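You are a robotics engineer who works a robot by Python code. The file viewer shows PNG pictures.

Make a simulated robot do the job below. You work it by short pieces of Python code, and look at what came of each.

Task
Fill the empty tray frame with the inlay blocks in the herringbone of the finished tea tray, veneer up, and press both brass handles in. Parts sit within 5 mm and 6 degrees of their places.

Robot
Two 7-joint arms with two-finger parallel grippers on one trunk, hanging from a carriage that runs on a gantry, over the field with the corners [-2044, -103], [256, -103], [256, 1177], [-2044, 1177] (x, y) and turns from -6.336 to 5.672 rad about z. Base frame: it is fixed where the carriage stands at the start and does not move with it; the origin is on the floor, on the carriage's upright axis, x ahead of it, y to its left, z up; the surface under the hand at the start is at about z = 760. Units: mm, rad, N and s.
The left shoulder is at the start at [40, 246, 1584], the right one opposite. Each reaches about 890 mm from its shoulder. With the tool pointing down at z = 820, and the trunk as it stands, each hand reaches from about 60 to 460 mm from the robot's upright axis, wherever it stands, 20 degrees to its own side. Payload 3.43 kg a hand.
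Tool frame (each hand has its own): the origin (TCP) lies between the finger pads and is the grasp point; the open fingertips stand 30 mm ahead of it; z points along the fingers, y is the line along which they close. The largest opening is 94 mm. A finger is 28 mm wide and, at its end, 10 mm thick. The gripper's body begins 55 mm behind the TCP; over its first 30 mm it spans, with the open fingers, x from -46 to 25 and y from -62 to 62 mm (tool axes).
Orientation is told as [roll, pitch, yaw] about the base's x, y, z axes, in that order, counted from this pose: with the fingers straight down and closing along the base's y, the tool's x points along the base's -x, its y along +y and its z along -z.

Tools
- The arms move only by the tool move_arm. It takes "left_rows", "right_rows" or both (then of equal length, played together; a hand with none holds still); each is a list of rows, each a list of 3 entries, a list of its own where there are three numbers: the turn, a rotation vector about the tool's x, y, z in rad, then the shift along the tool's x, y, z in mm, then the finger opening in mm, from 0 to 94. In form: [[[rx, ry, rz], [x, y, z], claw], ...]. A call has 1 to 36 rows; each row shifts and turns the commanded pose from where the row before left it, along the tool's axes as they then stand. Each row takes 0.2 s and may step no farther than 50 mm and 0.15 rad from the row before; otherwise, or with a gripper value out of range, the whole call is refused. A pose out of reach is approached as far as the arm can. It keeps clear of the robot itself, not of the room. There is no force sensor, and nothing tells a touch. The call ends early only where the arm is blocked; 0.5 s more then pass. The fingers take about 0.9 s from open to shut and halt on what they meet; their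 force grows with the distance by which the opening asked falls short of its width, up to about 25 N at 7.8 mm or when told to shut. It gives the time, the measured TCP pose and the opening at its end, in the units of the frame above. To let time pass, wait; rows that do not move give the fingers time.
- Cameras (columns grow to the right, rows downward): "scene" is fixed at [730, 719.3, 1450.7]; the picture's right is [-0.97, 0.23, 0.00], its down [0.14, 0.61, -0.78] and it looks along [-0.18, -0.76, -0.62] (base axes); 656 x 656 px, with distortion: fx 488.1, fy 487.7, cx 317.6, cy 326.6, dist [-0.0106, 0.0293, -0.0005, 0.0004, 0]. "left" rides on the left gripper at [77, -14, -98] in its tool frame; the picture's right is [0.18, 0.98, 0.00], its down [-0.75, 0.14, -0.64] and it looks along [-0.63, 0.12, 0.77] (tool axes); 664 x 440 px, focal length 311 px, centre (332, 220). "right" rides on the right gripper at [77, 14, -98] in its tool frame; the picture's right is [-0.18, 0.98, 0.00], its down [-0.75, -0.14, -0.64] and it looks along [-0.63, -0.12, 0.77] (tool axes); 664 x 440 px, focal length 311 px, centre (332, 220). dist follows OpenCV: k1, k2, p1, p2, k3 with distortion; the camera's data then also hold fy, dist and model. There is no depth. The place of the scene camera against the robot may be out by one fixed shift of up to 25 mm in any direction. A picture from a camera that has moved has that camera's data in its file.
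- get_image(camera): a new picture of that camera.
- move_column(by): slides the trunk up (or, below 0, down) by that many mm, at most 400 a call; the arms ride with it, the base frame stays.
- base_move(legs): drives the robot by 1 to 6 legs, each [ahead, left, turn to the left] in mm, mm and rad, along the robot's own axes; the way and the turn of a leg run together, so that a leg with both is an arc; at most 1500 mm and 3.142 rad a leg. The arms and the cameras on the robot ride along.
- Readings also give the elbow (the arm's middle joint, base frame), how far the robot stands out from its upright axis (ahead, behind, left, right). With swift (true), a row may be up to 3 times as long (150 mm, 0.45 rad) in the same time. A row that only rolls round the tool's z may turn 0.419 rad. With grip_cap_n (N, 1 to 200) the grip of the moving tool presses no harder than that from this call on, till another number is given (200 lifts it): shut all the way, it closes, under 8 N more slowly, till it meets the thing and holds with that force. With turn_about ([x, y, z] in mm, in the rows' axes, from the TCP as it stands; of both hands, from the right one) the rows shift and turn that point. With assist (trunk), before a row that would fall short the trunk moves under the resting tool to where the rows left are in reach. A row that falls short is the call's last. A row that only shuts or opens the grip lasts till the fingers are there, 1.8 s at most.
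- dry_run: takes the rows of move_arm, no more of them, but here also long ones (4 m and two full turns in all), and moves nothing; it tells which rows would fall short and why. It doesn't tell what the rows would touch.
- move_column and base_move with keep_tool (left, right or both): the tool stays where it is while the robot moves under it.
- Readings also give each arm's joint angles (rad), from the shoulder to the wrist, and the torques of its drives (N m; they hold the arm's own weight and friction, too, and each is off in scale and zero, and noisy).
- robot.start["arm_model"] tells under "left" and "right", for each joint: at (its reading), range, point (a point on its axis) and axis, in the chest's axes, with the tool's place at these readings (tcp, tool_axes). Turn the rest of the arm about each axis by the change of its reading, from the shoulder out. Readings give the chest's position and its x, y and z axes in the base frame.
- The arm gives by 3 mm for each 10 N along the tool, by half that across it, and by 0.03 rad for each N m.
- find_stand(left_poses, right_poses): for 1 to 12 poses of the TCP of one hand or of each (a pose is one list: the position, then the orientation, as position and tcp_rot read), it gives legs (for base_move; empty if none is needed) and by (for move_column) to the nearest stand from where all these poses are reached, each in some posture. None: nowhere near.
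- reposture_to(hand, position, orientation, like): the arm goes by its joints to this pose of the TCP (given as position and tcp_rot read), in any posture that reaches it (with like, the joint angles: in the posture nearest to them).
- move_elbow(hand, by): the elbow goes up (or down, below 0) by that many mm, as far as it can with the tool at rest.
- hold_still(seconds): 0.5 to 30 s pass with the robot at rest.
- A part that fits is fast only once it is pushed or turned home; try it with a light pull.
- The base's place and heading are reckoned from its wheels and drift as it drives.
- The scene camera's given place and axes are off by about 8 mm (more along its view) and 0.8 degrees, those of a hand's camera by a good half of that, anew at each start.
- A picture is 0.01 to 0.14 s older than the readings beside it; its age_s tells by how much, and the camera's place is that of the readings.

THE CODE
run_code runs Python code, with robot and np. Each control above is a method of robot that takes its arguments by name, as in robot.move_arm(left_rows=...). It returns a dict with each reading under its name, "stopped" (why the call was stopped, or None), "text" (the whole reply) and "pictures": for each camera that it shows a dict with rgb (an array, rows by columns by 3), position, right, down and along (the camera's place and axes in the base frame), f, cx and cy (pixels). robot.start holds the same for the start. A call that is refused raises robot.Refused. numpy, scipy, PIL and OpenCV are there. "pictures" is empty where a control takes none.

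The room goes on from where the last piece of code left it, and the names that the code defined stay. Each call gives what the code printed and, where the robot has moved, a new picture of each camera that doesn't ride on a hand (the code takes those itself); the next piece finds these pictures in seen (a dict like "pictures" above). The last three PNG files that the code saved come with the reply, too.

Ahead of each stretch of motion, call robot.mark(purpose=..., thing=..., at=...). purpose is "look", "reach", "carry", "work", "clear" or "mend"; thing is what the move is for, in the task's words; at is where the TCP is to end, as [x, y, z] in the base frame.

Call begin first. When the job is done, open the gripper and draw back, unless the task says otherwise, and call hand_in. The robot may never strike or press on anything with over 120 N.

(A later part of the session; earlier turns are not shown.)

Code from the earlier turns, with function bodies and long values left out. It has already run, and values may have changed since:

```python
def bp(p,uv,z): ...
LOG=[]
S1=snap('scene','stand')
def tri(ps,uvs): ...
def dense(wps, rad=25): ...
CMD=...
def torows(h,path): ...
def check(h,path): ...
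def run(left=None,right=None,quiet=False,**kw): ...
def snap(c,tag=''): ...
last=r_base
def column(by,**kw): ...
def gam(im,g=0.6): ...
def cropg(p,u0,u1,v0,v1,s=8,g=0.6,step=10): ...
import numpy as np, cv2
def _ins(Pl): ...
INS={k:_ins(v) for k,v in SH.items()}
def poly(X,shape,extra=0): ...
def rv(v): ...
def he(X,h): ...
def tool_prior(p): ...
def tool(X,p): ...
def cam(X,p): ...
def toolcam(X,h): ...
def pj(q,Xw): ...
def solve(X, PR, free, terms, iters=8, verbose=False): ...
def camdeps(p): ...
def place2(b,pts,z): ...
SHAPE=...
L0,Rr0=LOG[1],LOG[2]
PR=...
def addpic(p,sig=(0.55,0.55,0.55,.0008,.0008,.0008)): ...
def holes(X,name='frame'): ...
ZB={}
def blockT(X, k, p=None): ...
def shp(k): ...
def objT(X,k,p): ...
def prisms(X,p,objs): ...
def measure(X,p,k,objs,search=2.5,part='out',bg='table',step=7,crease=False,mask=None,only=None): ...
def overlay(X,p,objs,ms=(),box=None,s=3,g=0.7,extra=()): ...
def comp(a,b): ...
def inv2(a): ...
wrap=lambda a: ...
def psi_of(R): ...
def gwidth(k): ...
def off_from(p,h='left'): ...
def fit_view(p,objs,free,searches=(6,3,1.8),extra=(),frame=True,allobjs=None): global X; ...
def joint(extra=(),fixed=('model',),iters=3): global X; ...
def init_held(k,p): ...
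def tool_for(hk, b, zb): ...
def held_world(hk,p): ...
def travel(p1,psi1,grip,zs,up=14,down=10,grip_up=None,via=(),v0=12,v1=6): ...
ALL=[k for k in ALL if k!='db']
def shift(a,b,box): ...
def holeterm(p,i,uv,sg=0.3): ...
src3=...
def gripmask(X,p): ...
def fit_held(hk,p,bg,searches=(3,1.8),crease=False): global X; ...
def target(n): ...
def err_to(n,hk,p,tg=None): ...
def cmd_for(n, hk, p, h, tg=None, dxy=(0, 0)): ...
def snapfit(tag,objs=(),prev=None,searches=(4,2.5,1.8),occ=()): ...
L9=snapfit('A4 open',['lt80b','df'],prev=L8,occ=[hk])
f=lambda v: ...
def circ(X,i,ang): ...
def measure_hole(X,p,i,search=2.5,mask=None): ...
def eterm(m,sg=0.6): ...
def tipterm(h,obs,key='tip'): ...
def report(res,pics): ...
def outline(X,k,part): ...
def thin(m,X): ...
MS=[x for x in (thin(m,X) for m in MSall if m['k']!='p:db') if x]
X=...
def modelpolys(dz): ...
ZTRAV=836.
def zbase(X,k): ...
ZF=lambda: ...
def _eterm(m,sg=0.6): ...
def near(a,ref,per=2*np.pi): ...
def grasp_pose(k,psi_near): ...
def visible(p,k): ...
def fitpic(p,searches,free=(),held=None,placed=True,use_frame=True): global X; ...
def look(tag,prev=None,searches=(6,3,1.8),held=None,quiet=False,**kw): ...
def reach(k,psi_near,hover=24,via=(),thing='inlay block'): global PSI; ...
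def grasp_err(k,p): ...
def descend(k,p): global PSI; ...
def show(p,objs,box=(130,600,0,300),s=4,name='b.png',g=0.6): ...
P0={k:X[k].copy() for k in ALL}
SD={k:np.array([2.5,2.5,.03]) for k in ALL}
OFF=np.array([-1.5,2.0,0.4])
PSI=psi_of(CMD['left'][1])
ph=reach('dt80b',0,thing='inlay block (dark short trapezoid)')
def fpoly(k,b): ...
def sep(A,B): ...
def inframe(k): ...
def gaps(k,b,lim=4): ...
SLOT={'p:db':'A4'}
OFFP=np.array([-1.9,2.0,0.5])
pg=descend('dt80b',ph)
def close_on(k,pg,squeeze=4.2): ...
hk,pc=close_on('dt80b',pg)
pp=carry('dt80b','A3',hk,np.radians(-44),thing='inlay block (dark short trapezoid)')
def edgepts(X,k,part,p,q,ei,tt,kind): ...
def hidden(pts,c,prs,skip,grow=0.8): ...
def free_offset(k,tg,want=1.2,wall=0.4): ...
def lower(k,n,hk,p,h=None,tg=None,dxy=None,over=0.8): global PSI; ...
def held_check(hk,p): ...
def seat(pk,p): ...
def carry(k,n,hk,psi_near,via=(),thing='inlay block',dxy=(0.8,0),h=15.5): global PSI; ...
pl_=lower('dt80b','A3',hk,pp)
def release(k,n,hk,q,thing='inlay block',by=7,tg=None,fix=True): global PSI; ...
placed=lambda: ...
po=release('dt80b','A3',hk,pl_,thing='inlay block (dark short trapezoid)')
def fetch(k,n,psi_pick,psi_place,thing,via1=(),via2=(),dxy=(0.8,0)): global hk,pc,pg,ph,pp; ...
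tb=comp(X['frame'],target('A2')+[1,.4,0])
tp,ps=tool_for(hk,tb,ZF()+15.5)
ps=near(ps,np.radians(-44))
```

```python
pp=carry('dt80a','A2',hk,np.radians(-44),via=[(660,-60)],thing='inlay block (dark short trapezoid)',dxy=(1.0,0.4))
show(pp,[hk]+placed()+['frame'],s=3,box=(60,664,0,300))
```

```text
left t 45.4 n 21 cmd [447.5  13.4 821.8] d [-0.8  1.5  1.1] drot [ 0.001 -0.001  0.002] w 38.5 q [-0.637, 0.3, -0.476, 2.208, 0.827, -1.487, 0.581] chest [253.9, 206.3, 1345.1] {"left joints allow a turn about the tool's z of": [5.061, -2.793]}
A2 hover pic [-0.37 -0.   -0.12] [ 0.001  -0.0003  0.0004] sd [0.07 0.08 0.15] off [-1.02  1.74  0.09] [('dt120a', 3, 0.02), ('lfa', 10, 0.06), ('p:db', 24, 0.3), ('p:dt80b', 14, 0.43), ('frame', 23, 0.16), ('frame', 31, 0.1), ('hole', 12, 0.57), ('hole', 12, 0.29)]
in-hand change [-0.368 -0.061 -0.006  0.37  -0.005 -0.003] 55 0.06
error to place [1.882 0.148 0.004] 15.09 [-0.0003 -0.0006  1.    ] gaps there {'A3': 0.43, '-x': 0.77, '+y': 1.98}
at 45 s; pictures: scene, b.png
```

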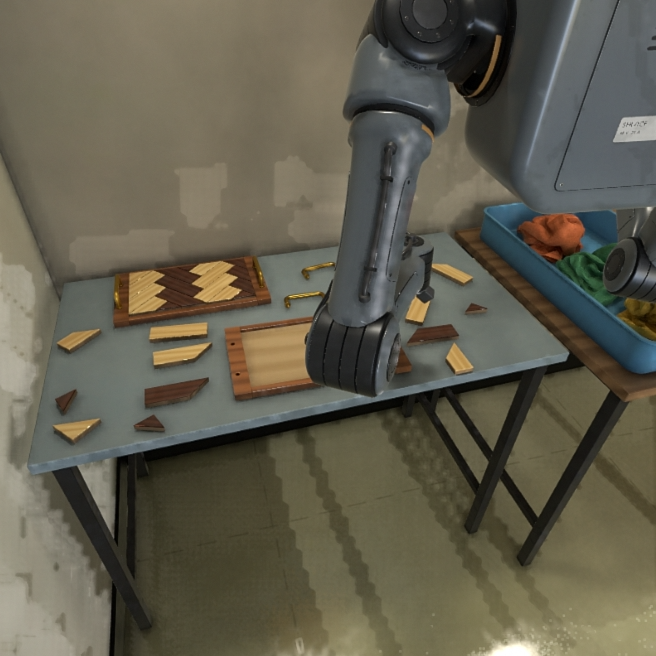

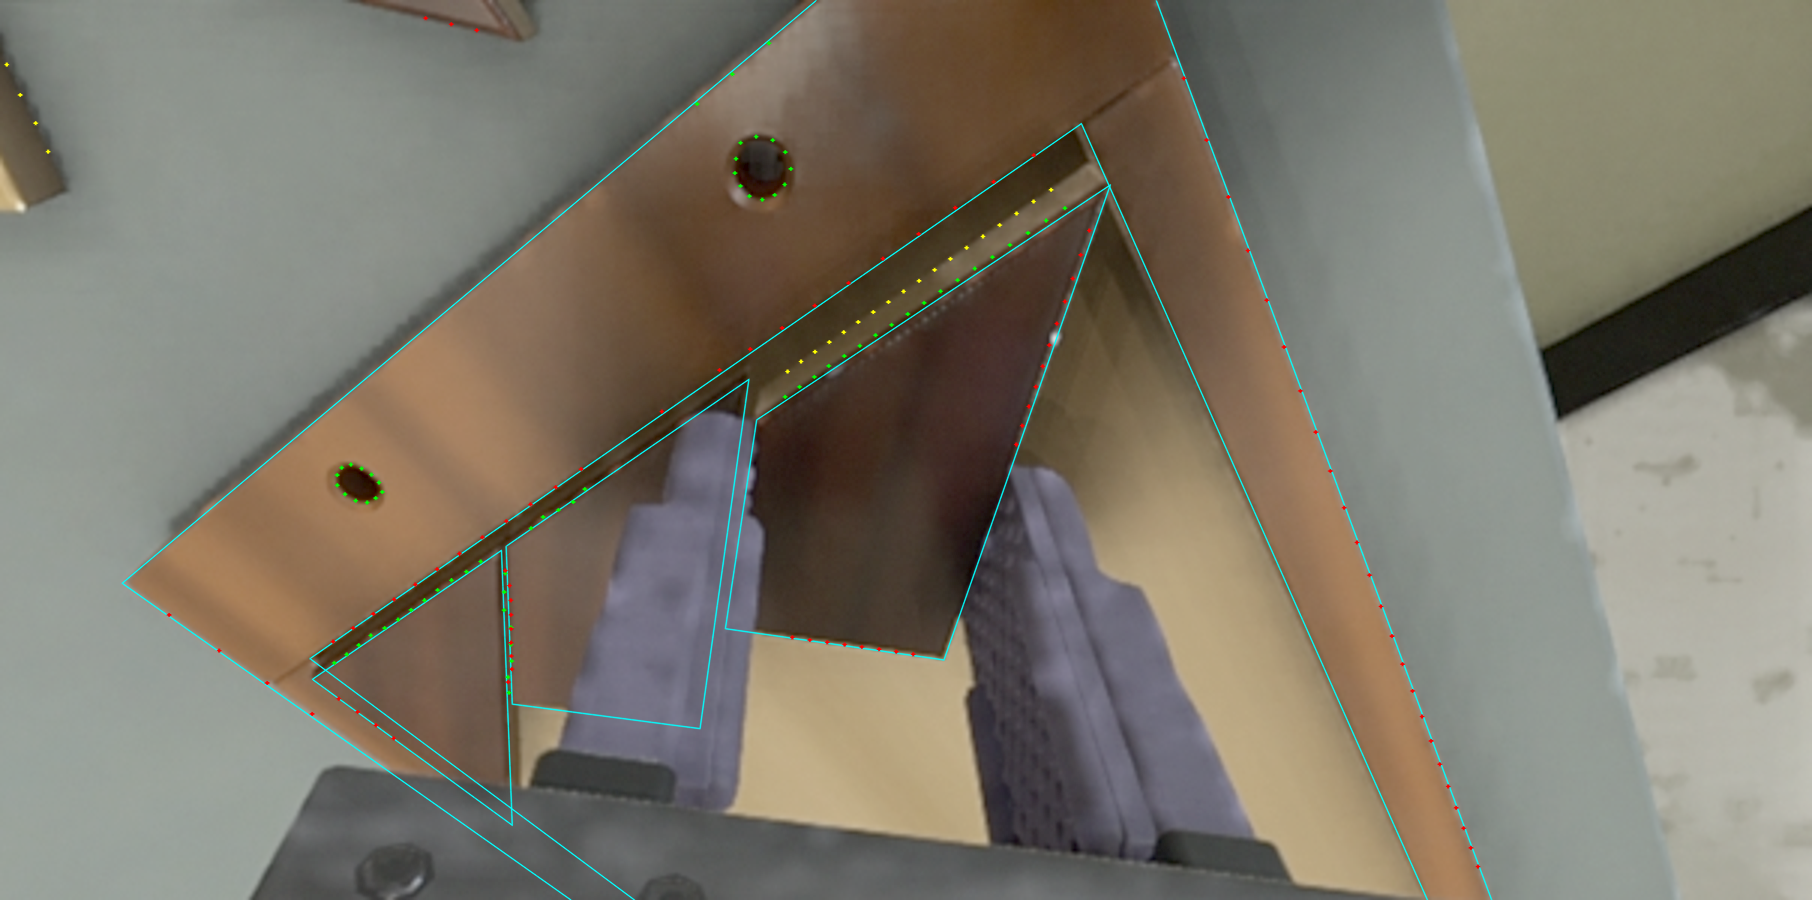

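```python
_measure=measure if '_measure' not in globals() else _measure
def measure(X,p,k,objs,*a,**kw):
    m=_measure(X,p,k,objs,*a,**kw)
    if m is None or ZB.get(k)!='floor' and not k.endswith(':t'): return m
    q=cam(X,p); P3=edgepts(X,k,'out',p,q,m['ei'],m['tt'],m['kd']); keep=np.ones(len(P3),bool)
    for o in objs:
        if o!=k and ZB.get(o)=='floor':
            t,R=objT(X,o,p); a_=(P3-t)@R; Pl=poly(X,shp(o)); N=INS[shp(o)][1]
            keep&=(a_[:,:2]@N.T-(Pl*N).sum(1)).max(1)>3.5
    for kk in ('ei','tt','kd','uv','nr','off','st'): m[kk]=m[kk][keep]
    return m if keep.any() else None
USED=set()
def refine(pics,skip=()):
    global MS,X
    rel={k:inframe(k) for k in placed()}
    for p in pics:
        if p['idx'] in USED: continue
        USED.add(p['idx']); MS+=[m for m in p['ms'] if m['k'] in('frame','hole') or (m['k'] in ALL and m['k'] in SHAPE)]
    sd,res=joint(iters=4)
    for k in rel: X[k]=comp(X['frame'],rel[k]); P0[k]=X[k].copy()
    for k in ALL:
        if k in SHAPE: P0[k]=X[k].copy()
    print('cs',X['cs'].round(2)); return res
X['p:dt80b']=comp(X['frame'],target('A3')+[0.6,-0.15,0.003]); P0['p:dt80b']=X['p:dt80b'].copy()
he0=X['he_left'].copy()
res=refine([p for p in LOG if p['cam']=='left' and p['tag'].endswith('hover') and 'ms' in p])
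print('he change',(X['he_left']-he0).round(3)); held_check(hk,pp); print(err_to('A2',hk,pp))
```

```text
s [0.637] [0.053]
zt [759.944] [0.81]
H [11.177] [0.161]
he_left [ 0.402 -7.398 -2.296  0.004  0.001  0.001] [0.335 0.197 0.728 0.001 0.001 0.001]
frame [560.302 -14.281   0.009] [0.33  0.322 0.001]
hole [161.925  45.01 ] [0.242 0.102]
fz [15.468  8.619  0.999] [0.144 0.168 0.206]
fin [141.768  85.365] [0.227 0.134]
fout [174.021  99.172] [0.248 0.147]
cs [3.85 1.71]
he change [-0.378 -0.059 -0.247 -0.     0.001  0.   ]
in-hand change [-0.541 -0.021 -0.004  0.174 -0.006 -0.007] 53 0.09
(array([1.81552349, 0.27363292, 0.00430272]), np.float64(14.668695217531763), array([-0.00019062, -0.00028294,  0.99999994]))
at 45 s; pictures: none, as the robot has not moved
```

```python
print('tip reach',tool(X,L9)[0][2]-X['zt'][0]-X['fz'][0])
X[hk]=X[hk]+[-0.2,0,0,-0.2,0,0]; TIPZ=31.8
def put(k,n,thing,tg=None,dxy=None,over=0.8):
    global pl_,po
    pl_=lower(k,n,hk,pp,tg=tg,dxy=dxy,over=over); e,h,_=err_to(n,hk,pl_,tg); ch=pl_['hfit']-pp['hfit']
    if np.hypot(e[0],e[1])>1.5 or abs(h-(TIPZ-X[hk][3]+over))>0.9 or np.abs(ch[:4]).max()>0.9 or np.abs(ch[4:]).max()>0.015:
        show(pl_,[hk]+placed()+['frame']); raise RuntimeError('check before letting go: %s'%ch.round(3))
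    po=release(k,n,hk,pl_,thing=thing,tg=tg); show(po,placed()+['frame'],s=3,box=(60,664,0,300))
put('dt80a','A2','inlay block (dark short trapezoid)')
for psn in (-3,-183):
    g,psi=grasp_pose('dsa',np.radians(psn)); print(psn,check('left',travel(g+[0,0,24]-OFF,psi,45,ZTRAV)))
```

```text
tip reach 31.509916047067037
way in (np.float64(-0.0), np.float64(-0.0)) {'A3': 1.36, '-x': 0.84, '+y': 2.05}
left t 46.2 n 3 cmd [445.6  13.2 813.1] d [-0.8 -0.   0.8] drot [ 0.001 -0.001  0.007] w 38.5 q [-0.642, 0.255, -0.45, 2.176, 0.813, -1.461, 0.55] chest [253.6, 206.3, 1345.1] {"left joints allow a turn about the tool's z of": [5.236, -2.967]}
A2 low pic [-0.28  0.7  -0.81] [ 0.0006 -0.     -0.0001] sd [0.06 0.07 0.13] off [-1.08  0.64 -0.34] [('dt120a', 6, 0.07), ('lfa', 10, 0.05), ('p:db', 13, 0.17), ('p:dt80b', 3, 1.14), ('frame', 17, 0.17), ('frame', 47, 0.13), ('hole', 12, 0.3), ('hole', 12, 0.17)]
in-hand change [-0.314 -0.116 -0.003  0.28  -0.005 -0.006] 53 0.1
error [ 0.035 -1.21   0.004] h 5.52 asked 6.17 gaps {'A3': 0.19, '-x': 0.69, '+y': 3.35} torques [-1.74, 0.36, 0.25, 7.29] [-2.26, 0.56, -0.18, 7.25]
A2 open pic [-0.3  -0.68 -0.39] [0.0003 0.     0.0008] sd [0.05 0.07 0.13] off [-1.79  0.92 -0.23] [('dt120a', 10, 0.05), ('lfa', 11, 0.08), ('p:db', 13, 0.18), ('p:dt80a', 49, 0.18), ('frame', 13, 0.12), ('frame', 53, 0.12), ('hole', 12, 0.16), ('hole', 12, 0.14)]
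A2 lies at [-0.049  0.368  0.004] gaps {'A3': 1.24, '-x': 0.56, '+y': 1.79}
free fit of the laid block: change [ 0.023  0.074 -0.001 -0.055 -0.009 -0.002] sd [0.409 0.246 0.006 0.713 0.013 0.018]
-3 every row is in reach
-183 every row is in reach
at 47 s; pictures: scene, b.png
```

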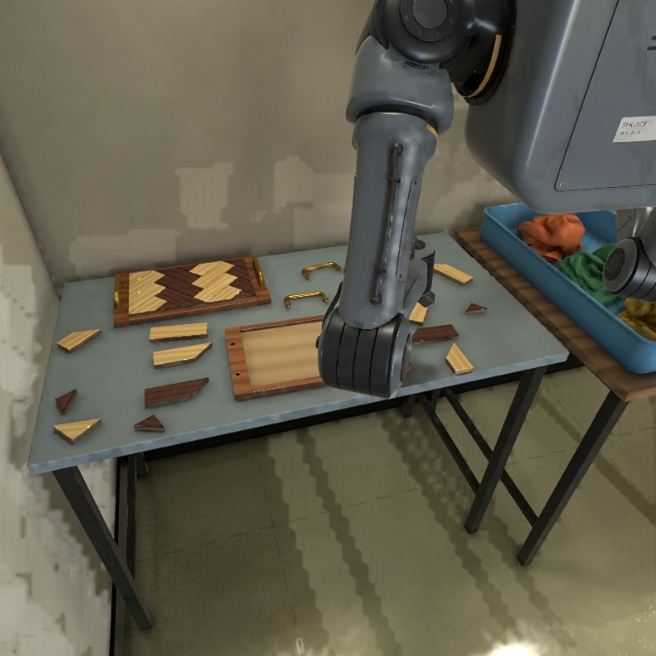

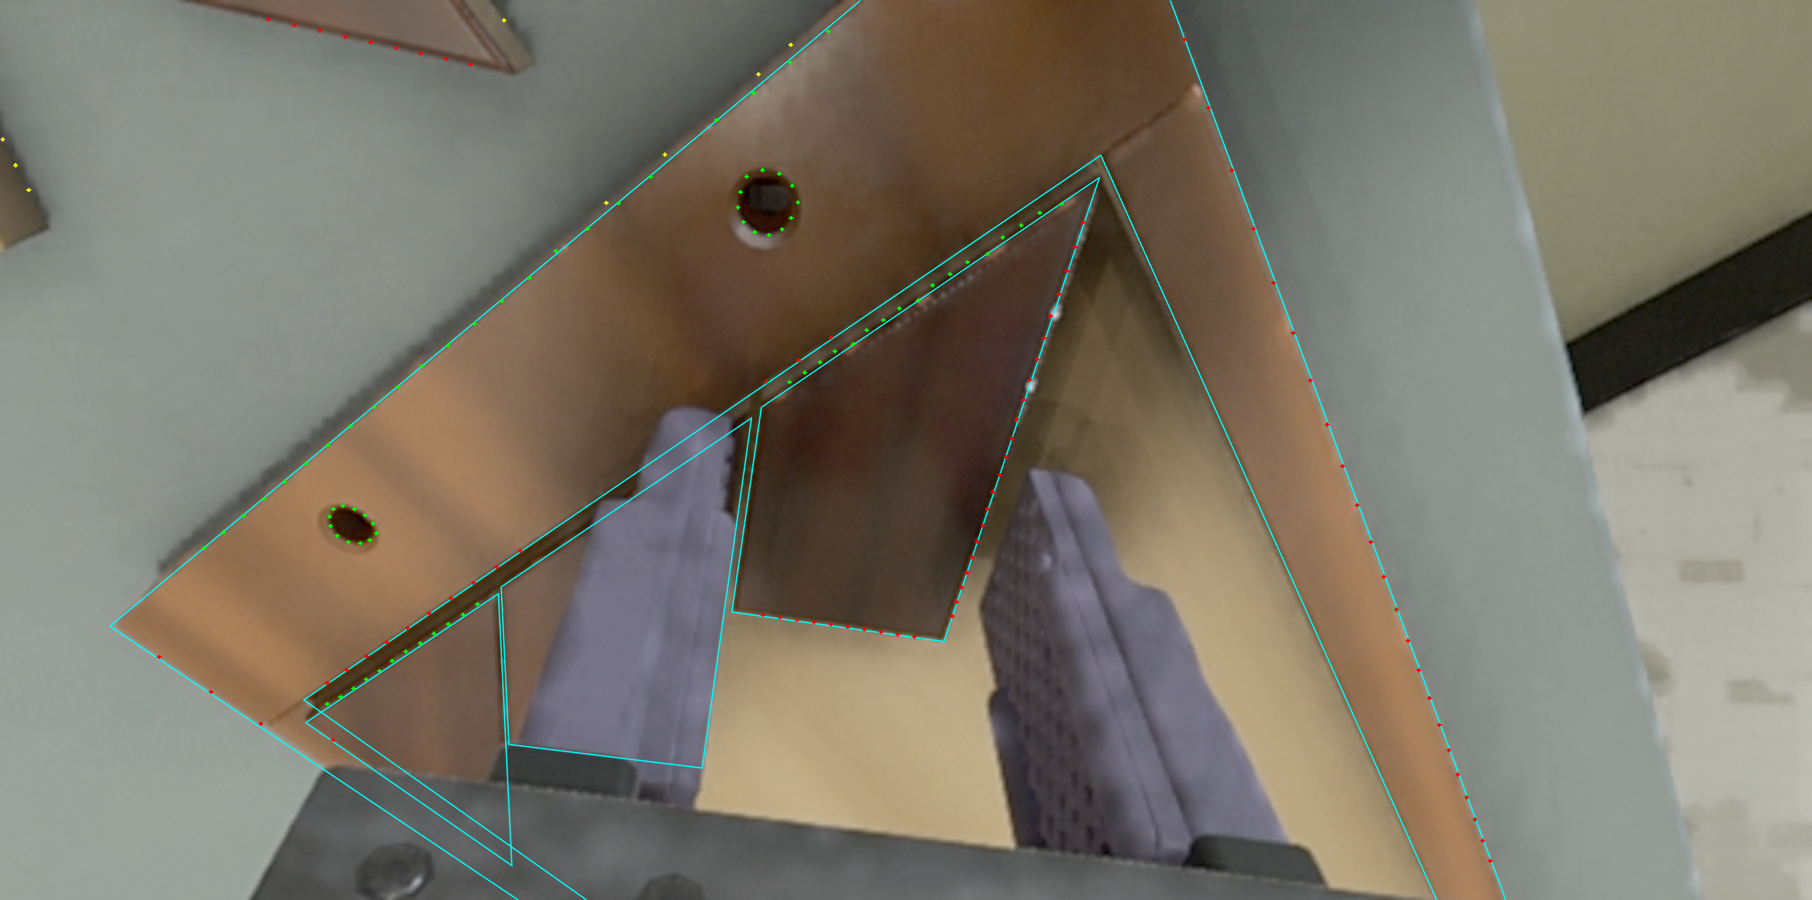

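```python
def free_offset(k,tg,want=1.9,wall=0.7):
    best=None
    for dx in np.arange(-2,3.1,.2):
        for dy in np.arange(-2,2.1,.2):
            g=gaps(k,tg+[dx,dy,0],lim=3); c=0.03*(dx*dx+dy*dy)+sum((3*max(0,wall-v)**2 if o[0] in '+-' else max(0,want-v)**2) for o,v in g.items())
            if best is None or c<best[0]: best=(c,(round(float(dx),1),round(float(dy),1)),g)
    return best[1],best[2]
fetch('dsa','A1',-3,1,'inlay block (small dark triangle)',dxy=(1.0,0.0))
```

```text
left t 49.6 n 10 cmd [170.4 -78.6 821.1] d [-2.   0.5  1. ] drot [-0.002 -0.004  0.002] w 44.3 q [0.12, -0.026, -1.141, 1.571, 0.89, -1.693, 1.836] chest [253.7, 206.2, 1345.1] {"left joints allow a turn about the tool's z of": [4.538, -1.571]}
dsa hover pic [ 0.88 -0.43 -0.83] [ 0.0003 -0.0003  0.    ] sd [0.52 0.48 0.26] off [-0.64  0.29 -0.35] [('dsa', 32, 0.12), ('lt120a', 39, 0.13), ('lt80b', 20, 0.1)]
block moved in the fit by [ 0.343 -0.118  0.016]
left t 50.8 n 3 cmd [169.9 -77.  797.9] d [-0.3  0.5 -0.3] drot [-0.001  0.005 -0.002] w 40.2 q [0.056, -0.066, -1.066, 1.506, 0.869, -1.593, 1.792] chest [253.7, 206.3, 1345.1] {"left joints allow a turn about the tool's z of": [6.283, -0.873]}
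dsa grasp pic [-0.23 -0.06 -0.49] [ 0.0006  0.0001 -0.0002] sd [0.33 0.3  0.24] off [-0.41 -0.02 -0.85] [('dsa', 36, 0.24), ('lt120a', 30, 0.1), ('lt80b', 21, 0.11)]
grasp error [-0.05  0.26  0.5 ] 0.0056
left t 51.6 n 1 cmd [169.9 -77.  797.9] d [-0.3  0.6 -0.3] drot [-0.001  0.005 -0.002] w 26.1 q [0.056, -0.066, -1.066, 1.506, 0.867, -1.593, 1.792] chest [253.7, 206.3, 1345.1] {"left joints allow a turn about the tool's z of": [6.283, -0.873]}
dsa closed pic [-0.06 -0.22 -0.79] [0.0003 0.0001 0.    ] sd [0.36 0.33 0.27] off [-0.24 -0.12 -1.15] [('dsa', 17, 0.17), ('lt120a', 30, 0.11), ('lt80b', 21, 0.06)]
held:dsa [ 0.741 -0.08   0.001 25.607  0.     0.   ] yaw dev 0.0027 depth 6.19 width 26.1
left t 54.5 n 11 cmd [450.   53.5 821.4] d [-2.3  0.1  0.3] drot [-0.001  0.002  0.004] w 26.1 q [-0.719, 0.255, -0.517, 2.234, 1.108, -1.393, 1.091] chest [253.6, 206.3, 1345.0] {"left joints allow a turn about the tool's z of": [6.283, -2.443]}
A1 hover pic [0.87 0.25 0.17] [ 0.0004 -0.0006 -0.0011] sd [0.06 0.1  0.14] off [-1.43  0.17  0.15] [('p:db', 30, 0.22), ('p:dt80b', 34, 0.55), ('p:dt80a', 35, 0.42), ('frame', 58, 0.1), ('frame', 37, 0.07), ('hole', 10, 0.77)]
in-hand change [ 0.866 -0.083  0.016 -0.076 -0.006 -0.008] 21 0.32
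error to place [ 1.363 -1.838  0.002] 15.16 [0.0025 0.0001 1.    ] gaps there {'A2': 1.05, '-x': 1.74, '+y': 1.15}
at 54 s; pictures: scene, a.png, b.png
```

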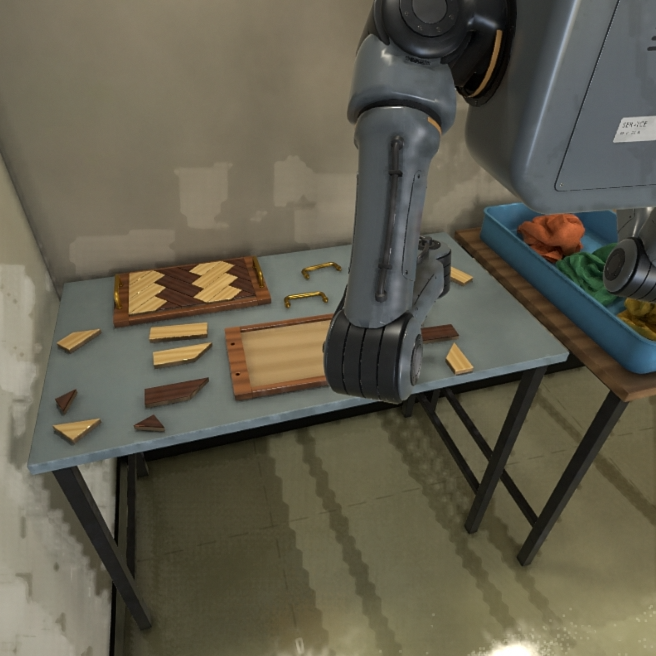

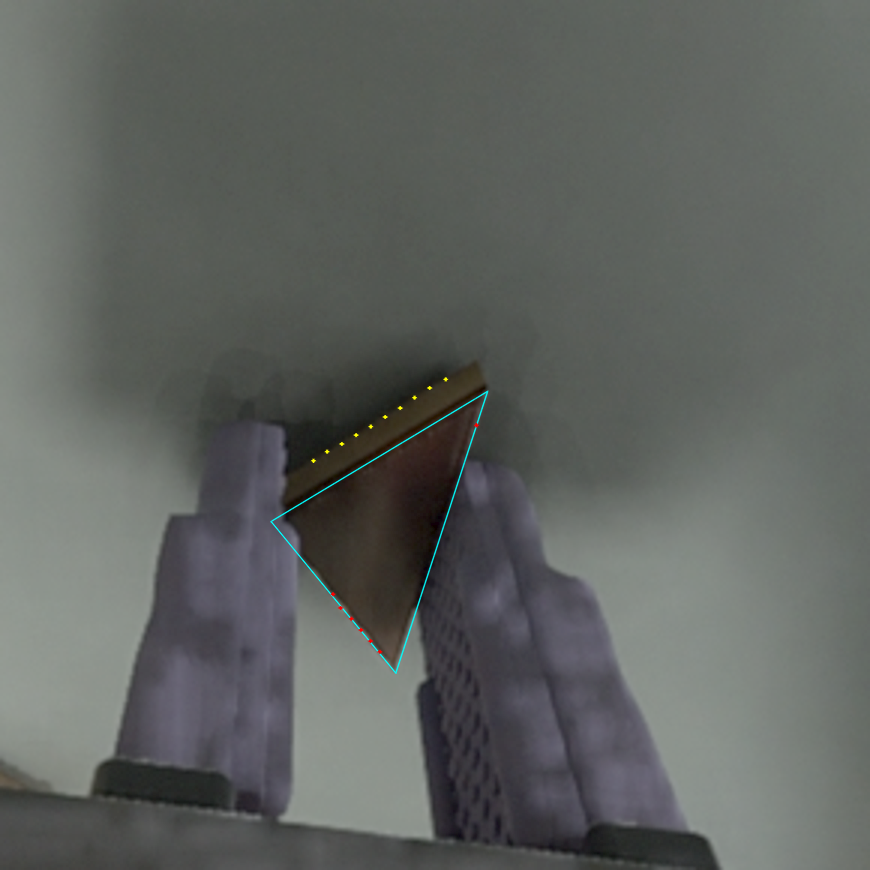

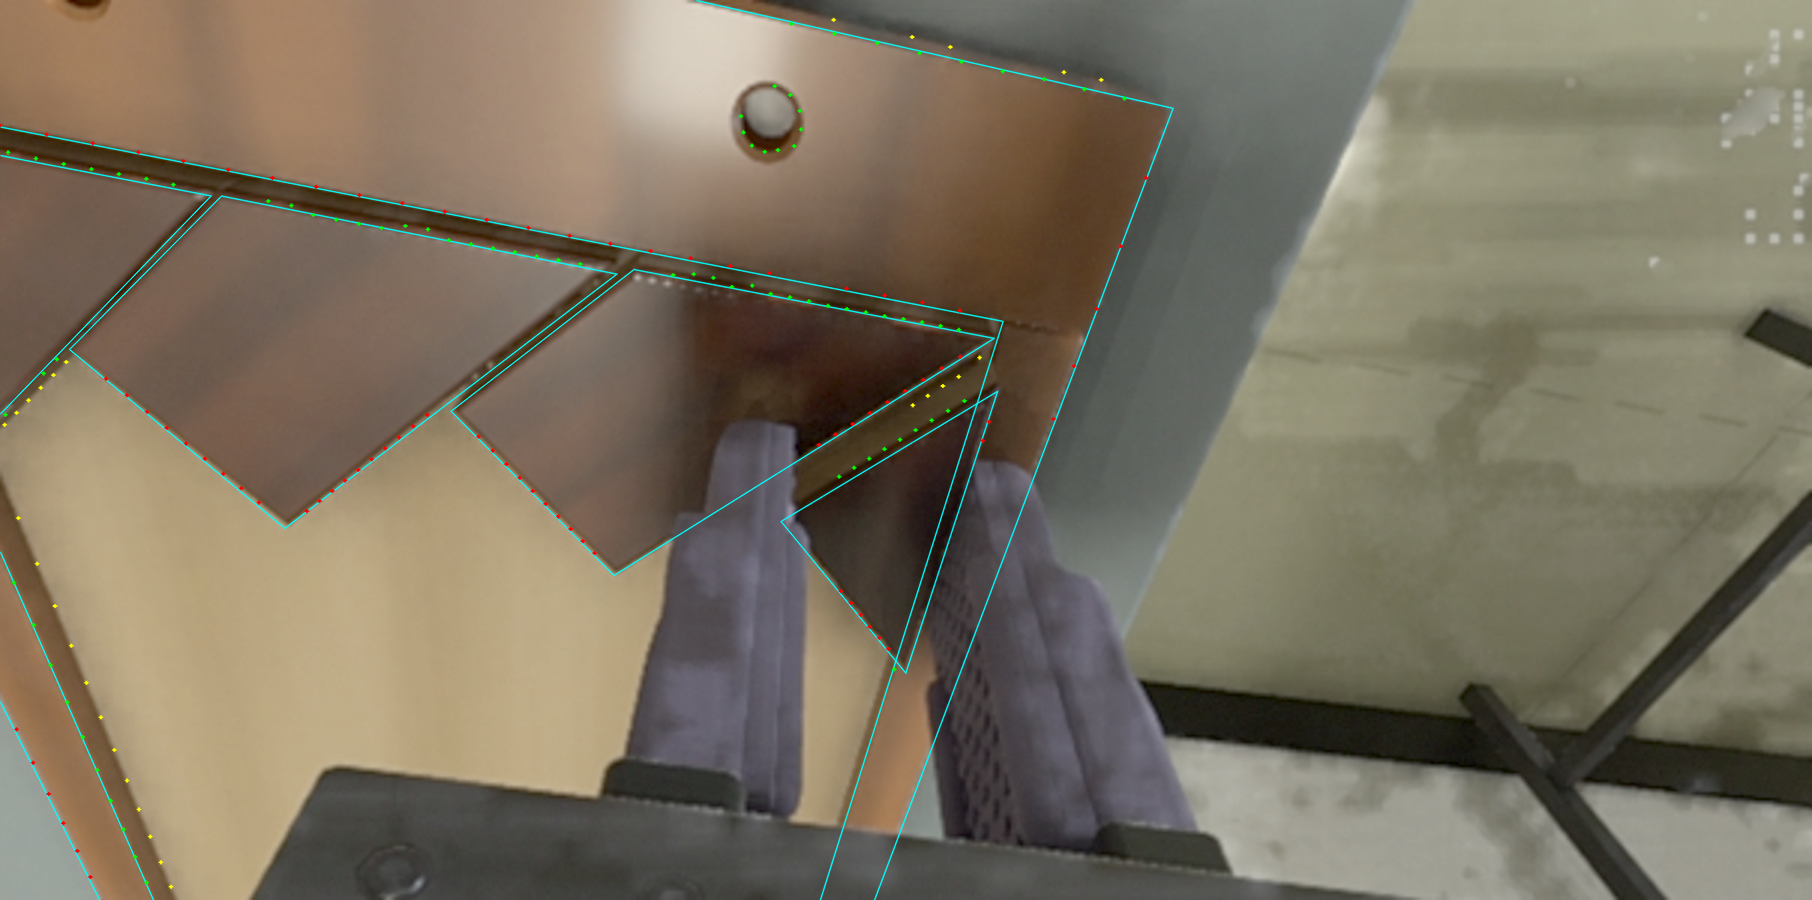

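```python
X[hk]=np.array([1.2,-0.08,0,25.9,0,0])
put('dsa','A1','inlay block (small dark triangle)')
for psn in (-29,-209):
    g,psi=grasp_pose('lt80b',np.radians(psn)); print(psn,check('left',travel(g+[0,0,24]-OFF,psi,56,ZTRAV)))
```

```text
way in (0.8, 0.4) {'A2': 1.89, '-x': 2.54, '+y': 0.75}
left t 55.5 n 4 cmd [449.1  55.3 813.3] d [-1.   1.7  0.8] drot [-0.001  0.001 -0.002] w 26.1 q [-0.756, 0.169, -0.452, 2.211, 1.045, -1.353, 1.044] chest [253.8, 206.3, 1344.9] {"left joints allow a turn about the tool's z of": [6.283, -0.873]}
A1 low pic [-0.49 -0.37 -0.24] [ 0.0006  0.     -0.0012] sd [0.06 0.1  0.14] off [-1.73  0.72 -0.07] [('p:db', 25, 0.15), ('p:dt80b', 35, 0.21), ('p:dt80a', 27, 0.1), ('frame', 58, 0.09), ('frame', 42, 0.07), ('hole', 10, 0.99)]
in-hand change [ 0.449 -0.133  0.013 -0.236  0.    -0.003] 17 0.16
error [-0.256  0.587 -0.004] h 6.47 asked 6.7 gaps {'A2': 1.7, '-x': 1.53, '+y': 0.46} torques [-3.22, 0.01, -0.42, 6.55] [-3.39, -0.6, -0.69, 6.63]
A1 open pic [ 0.3  -0.51 -0.31] [-0.     -0.0002  0.0003] sd [0.05 0.09 0.14] off [-1.27  0.99 -0.09] [('p:db', 27, 0.15), ('p:dt80b', 34, 0.47), ('p:dt80a', 27, 0.64), ('p:dsa', 19, 0.19), ('frame', 60, 0.07), ('frame', 42, 0.09), ('hole', 11, 0.7)]
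A1 lies at [ 1.808 -0.16  -0.015] gaps {'A2': 2.3, '-x': 3.74, '+y': 0.92}
free fit of the laid block: change [-0.09   0.033  0.002 -0.179 -0.    -0.   ] sd [1.485 0.506 0.007 1.889 0.019 0.017]
-29 every row is in reach
-209 every row is in reach
at 56 s; pictures: scene, b.png
```

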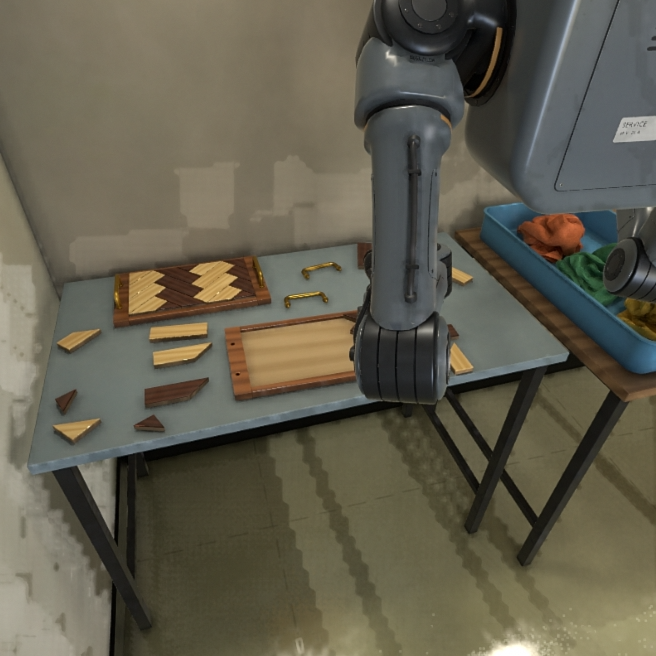

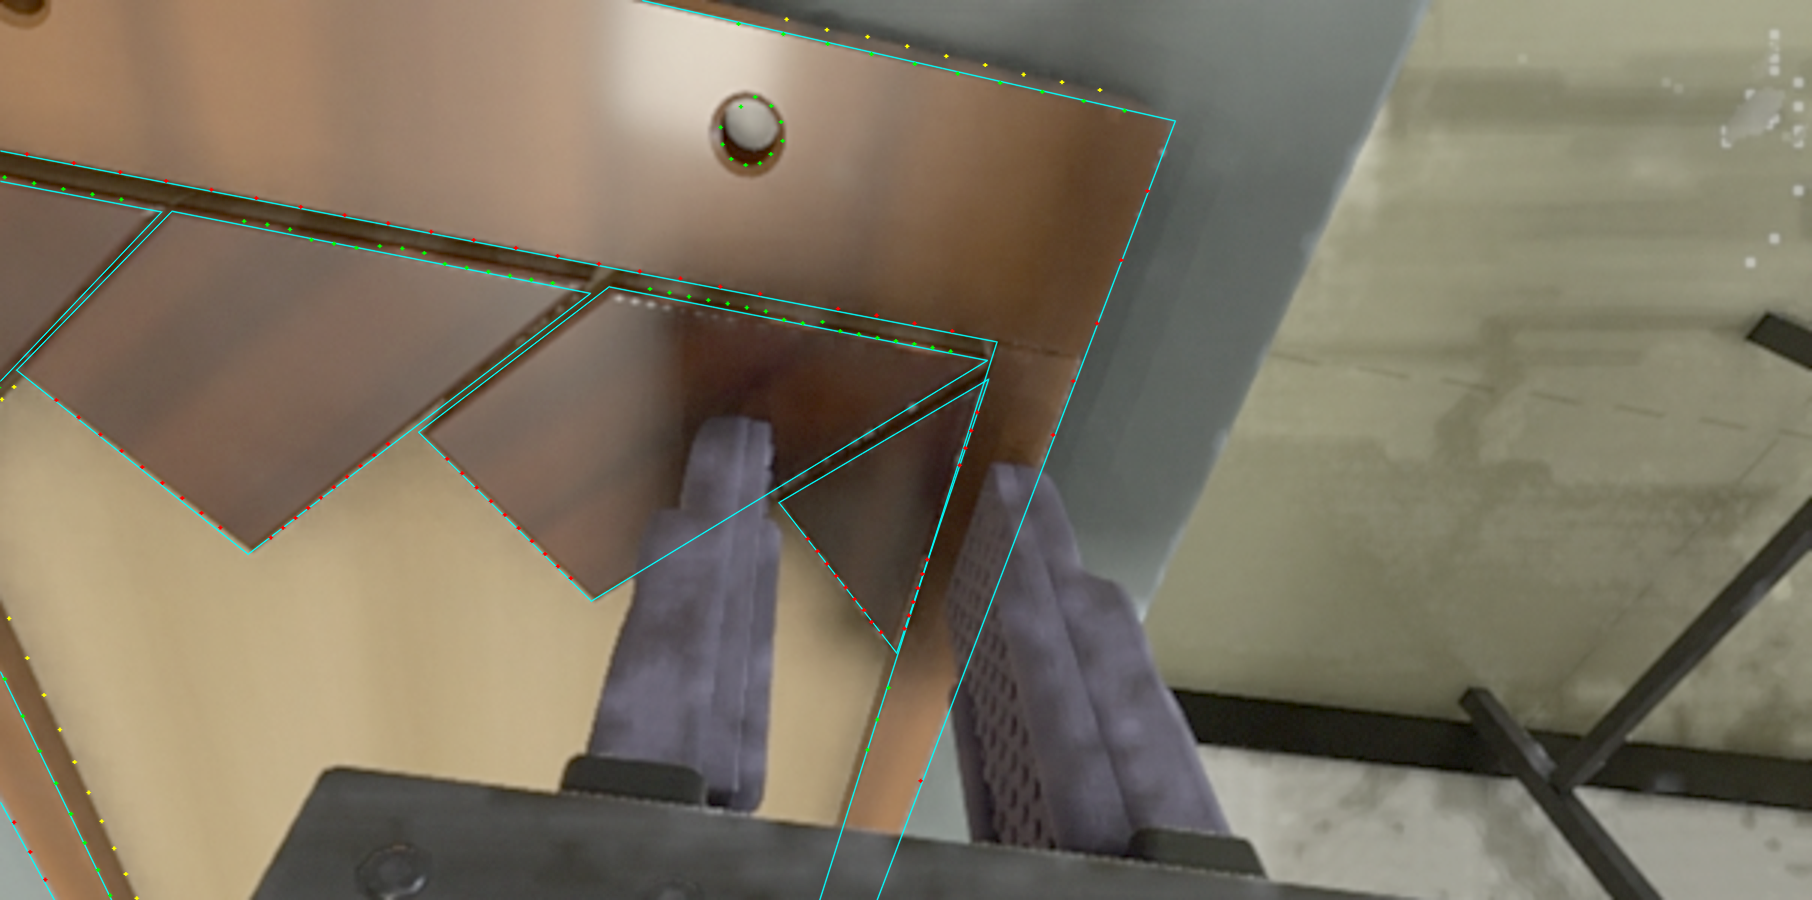

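```python
pA2=[p for p in LOG if p['tag']=='A2 open'][0]
print('baseboard foot',bp(cam(X,pA2),[[60+1570/3,345/3],[60+1810/3,210/3]],0).round(),'top',bp(cam(X,pA2),[[60+1590/3,410/3],[60+1810/3,295/3]],80).round())
print(bp(cam(X,L0),[[300,158],[430,175]],0).round(),bp(cam(X,Rr0),[[590,124],[663,107]],0).round())
print('back wall',bp(cam(X,S1),[[200,452],[400,405]],0).round())
fetch('lt80b','B1',-29,46,'inlay block (light short trapezoid)',dxy=(2.5,0.0))
```

```text
baseboard foot [[1086.  471.    0.]
 [1069.  667.    0.]] top [[1104.  441.   80.]
 [1092.  613.   80.]]
[[1097.  196.    0.]
 [1075.  779.    0.]] [[1065.  708.    0.]
 [1042.  950.    0.]]
back wall [[ 878. -405.    0.]
 [ 106. -459.    0.]]
left t 59.1 n 11 cmd [ 308.7 -228.1  821.1] d [-1.7  0.1 -0.4] drot [ 0.002 -0.001  0.001] w 56.4 q [0.145, -0.017, -0.583, 1.511, 0.723, -1.667, 1.012] chest [253.8, 206.4, 1345.1] {"left joints allow a turn about the tool's z of": [5.585, -2.618]}
lt80b hover pic [0.38 0.28 0.26] [-0.0004 -0.     -0.0003] sd [0.25 0.21 0.21] off [-0.76  0.69  0.09] [('lfa', 30, 0.07), ('lt80b', 32, 0.1), ('df', 25, 0.12), ('p:db', 17, 0.1), ('p:dt80b', 5, 0.5), ('frame', 8, 0.31), ('frame', 16, 0.29)]
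block moved in the fit by [ 0.807  0.052 -0.   ]
left t 60.2 n 3 cmd [ 308.8 -226.8  797.4] d [-1.2  1.1  0.8] drot [-0.001 -0.002  0.004] w 51.2 q [0.122, -0.058, -0.532, 1.445, 0.702, -1.585, 0.986] chest [253.7, 206.4, 1345.1] {"left joints allow a turn about the tool's z of": [5.934, -1.222]}
lt80b grasp pic [ 0.03 -0.73 -0.39] [-0.0006  0.0004 -0.0004] sd [0.26 0.2  0.18] off [-0.44  0.67 -0.25] [('lfa', 28, 0.1), ('lt80b', 37, 0.14), ('df', 26, 0.14), ('p:db', 15, 0.16), ('frame', 5, 0.31), ('frame', 12, 0.43)]
grasp error [-0.21 -0.01  0.33] -0.0033
left t 61.3 n 1 cmd [ 308.8 -226.8  797.4] d [0.6 0.7 0.6] drot [-0.001 -0.002  0.004] w 38.0 q [0.122, -0.058, -0.534, 1.447, 0.703, -1.587, 0.988] chest [253.7, 206.3, 1345.1] {"left joints allow a turn about the tool's z of": [5.934, -1.222]}
lt80b closed pic [-0.78 -0.48 -0.06] [-0.0004  0.0002 -0.0003] sd [0.28 0.21 0.19] off [-0.41  0.73  0.22] [('lfa', 28, 0.08), ('lt80b', 23, 0.06), ('df', 30, 0.09), ('p:db', 14, 0.26), ('frame', 5, 0.35), ('frame', 13, 0.35)]
held:lt80b [ 1.006  0.5    3.139 26.536  0.     0.   ] yaw dev -0.0054 depth 5.26 width 38.0
left t 64.4 n 13 cmd [482.5  42.7 822.4] d [-0.5  1.3 -0.2] drot [-0.001 -0.002  0.002] w 38.0 q [-0.763, 0.052, -0.284, 2.236, 1.082, -1.389, 1.593] chest [253.7, 206.3, 1345.7] {"left joints allow a turn about the tool's z of": [6.283, -1.92]}
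B1 hover pic [-0.02  0.31 -0.07] [-0.     -0.0001  0.0002] sd [0.13 0.17 0.16] off [-0.7   1.76 -0.41] [('p:dt80a', 25, 0.52), ('p:dsa', 8, 0.31), ('frame', 16, 0.06), ('frame', 21, 0.05), ('hole', 12, 0.25)]
in-hand change [-0.222 -0.525 -0.004  0.197  0.002  0.004] 33 0.22
error to place [ 3.778 -0.266  0.003] 14.59 [-0.0021  0.0003  1.    ] gaps there {'A2': 0.96, 'A1': -0.78, '+y': 1.15}
at 64 s; pictures: scene, a.png, b.png
```

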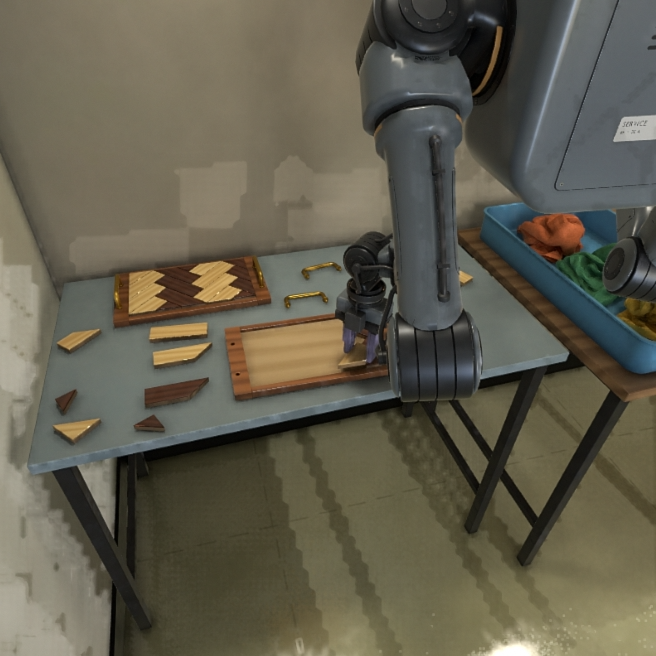

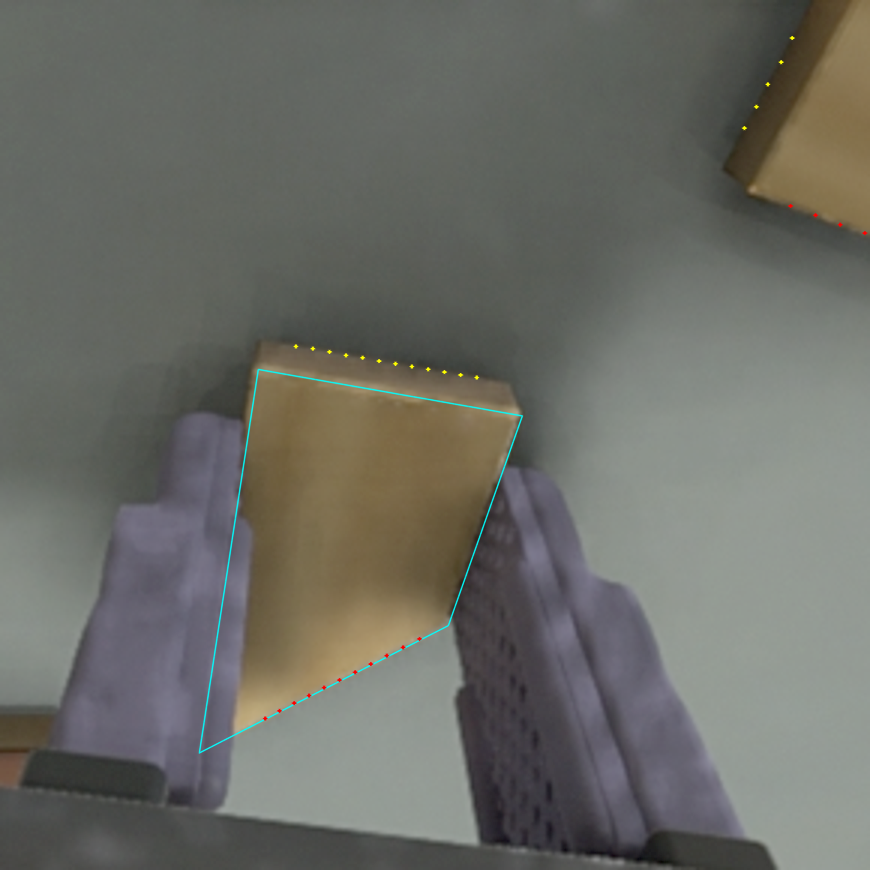

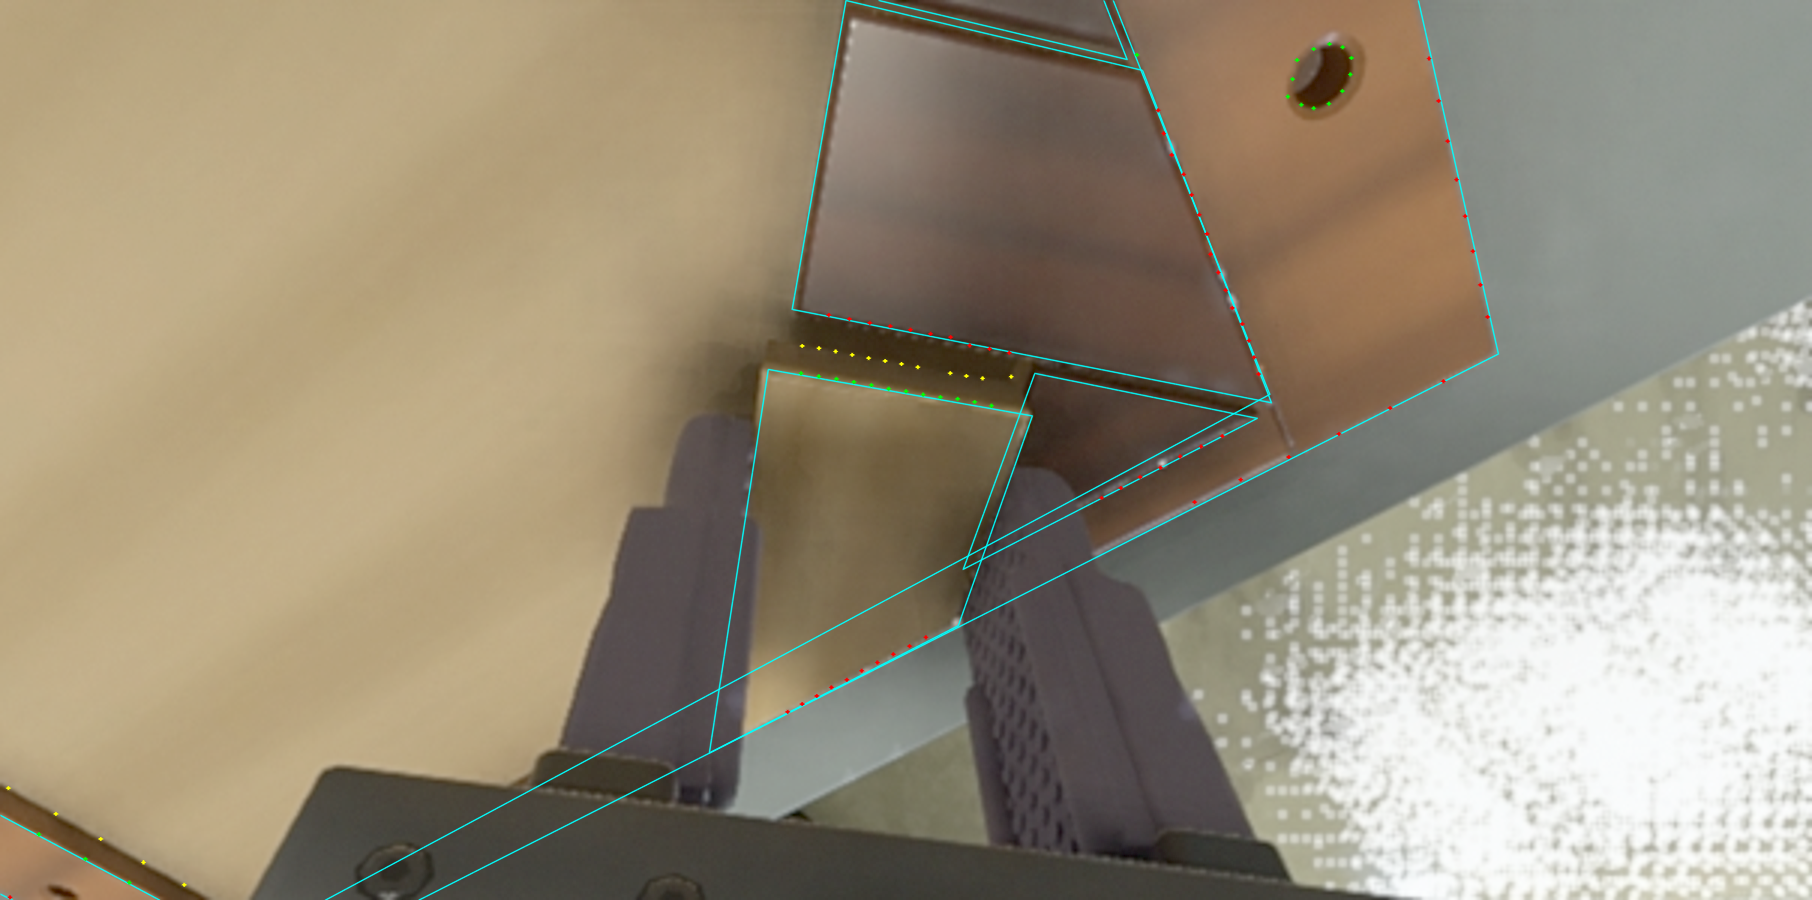

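```python
def close_on(k,pg,squeeze=4.2):
    c=CMD['left']; d,da=grasp_err(k,pg); dz=d[2] if abs(d[2])>0.6 else 0
    t,R=tool(X,pg); wd,ym=gwidth(k)
    r=run([(c[0]+[0,0,dz],c[1],c[2] if dz else wd-squeeze)]+([(c[0]+[0,0,dz],c[1],wd-squeeze)] if dz else []))
    g=comp(X[k],np.array([0,ym,0])); yv=R[:2,1]; g[:2]-=yv*((g[:2]-t[:2])@yv); g[2]=near(psi_of(R),g[2],np.pi)
    X[k]=comp(g,np.array([0,-ym,0])); P0[k]=X[k].copy(); SD[k]=np.array([.5,.5,.006])
    p=look(k+' closed',prev=pg,searches=(3,1.8))
    t,R=tool(X,p); bt,bR=blockT(X,k); o=R.T@(bt-t); Rr=R.T@bR@np.diag([1.,-1,-1]); y0=near(0,np.arctan2(Rr[1,0],Rr[0,0]),np.pi)
    z=0.5*(o[2]-X['H'][0])+0.5*(tool(X,pg)[0][2]+dz-X['zt'][0]-X['H'][0])
    hk='held:'+k; X[hk]=np.array([o[0],ym*np.cos(y0),y0-0.002,z,0,0]); PR[hk]=(X[hk].copy(),np.array([1.,.1,.003,.3,.001,.001]))
    print('prior',X[hk].round(3)); p['ms']=[fit_held(hk,p,'table',searches=(2,1.6),crease=True)]; X[hk][4:]=0
    print('depth',round(TIPZ-X[hk][3],2),'width',r['left_gripper_width'])
    ALL.remove(k); return hk,p
def free_offset(k,tg,want=1.9,wall=0.7):
    best=None
    for dx in np.arange(-2,4.6,.2):
        for dy in np.arange(-2,2.1,.2):
            g=gaps(k,tg+[dx,dy,0],lim=3); c=0.02*(dx*dx+dy*dy)+sum((3*max(0,wall-v)**2 if o[0] in '+-' else max(0,want-v)**2) for o,v in g.items())
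            if best is None or c<best[0]: best=(c,(round(float(dx),1),round(float(dy),1)),g)
    return best[1],best[2]
X[hk]=np.array([0.9,0,np.pi-0.003,26.6,0,0])
put('lt80b','B1','inlay block (light short trapezoid)')
print({SLOT[k]:(inframe(k)-target(SLOT[k])).round(2) for k in placed()})
for psn in (56,-124):
    g,psi=grasp_pose('lfa',np.radians(psn)); print(psn,check('left',travel(g+[0,0,24]-OFF,psi,56,ZTRAV)))
```

```text
way in (2.6, -1.2) {'A2': 1.97, 'A1': 1.9, '+y': 2.35}
left t 65.5 n 4 cmd [478.3  43.2 813.9] d [-1.5  0.8 -0.3] drot [-0.001 -0.004  0.003] w 38.0 q [-0.766, -0.017, -0.251, 2.208, 1.04, -1.354, 1.564] chest [253.9, 206.3, 1345.7] {"left joints allow a turn about the tool's z of": [6.283, -0.524]}
B1 low pic [-0.03  0.42  0.37] [0.0002 0.0004 0.0009] sd [0.11 0.16 0.16] off [-0.98  1.18 -0.17] [('p:dt80a', 16, 0.32), ('p:dsa', 5, 0.47), ('frame', 16, 0.09), ('frame', 27, 0.1), ('hole', 12, 0.27)]
in-hand change [-0.172  0.277 -0.003 -0.129 -0.    -0.001] 22 0.08
error [-0.289 -0.615  0.002] h 6.24 asked 6.0 gaps {'A2': 0.79, 'A1': -0.8, '+y': 1.63} torques [-3.27, -0.42, -0.5, 6.67] [-3.78, -1.3, -0.53, 6.57]
B1 open pic [ 0.15  0.04 -0.61] [-0.     -0.0001  0.0004] sd [0.11 0.15 0.16] off [-1.37  1.62 -0.43] [('p:dt80a', 16, 0.34), ('p:dsa', 5, 0.25), ('p:lt80b', 12, 0.09), ('frame', 16, 0.07), ('frame', 27, 0.12), ('hole', 12, 0.16)]
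B1 lies at [-0.003  1.051  0.003] gaps {'A2': 2.23, 'A1': -1.68, '+y': -0.07}
free fit of the laid block: change [-0.082  0.083  0.007 -0.187 -0.002  0.001] sd [1.755 1.751 0.015 2.065 0.019 0.019]
{'A4': array([ 2.21, -0.08, -0.  ]), 'A3': array([ 0.65, -0.59, -0.01]), 'A2': array([-0.79, -0.12, -0.  ]), 'A1': array([ 1.86, -0.11, -0.01]), 'B1': array([-0.  ,  1.05,  0.  ])}
56 every row is in reach
-124 every row is in reach
at 66 s; pictures: scene, b.png
```

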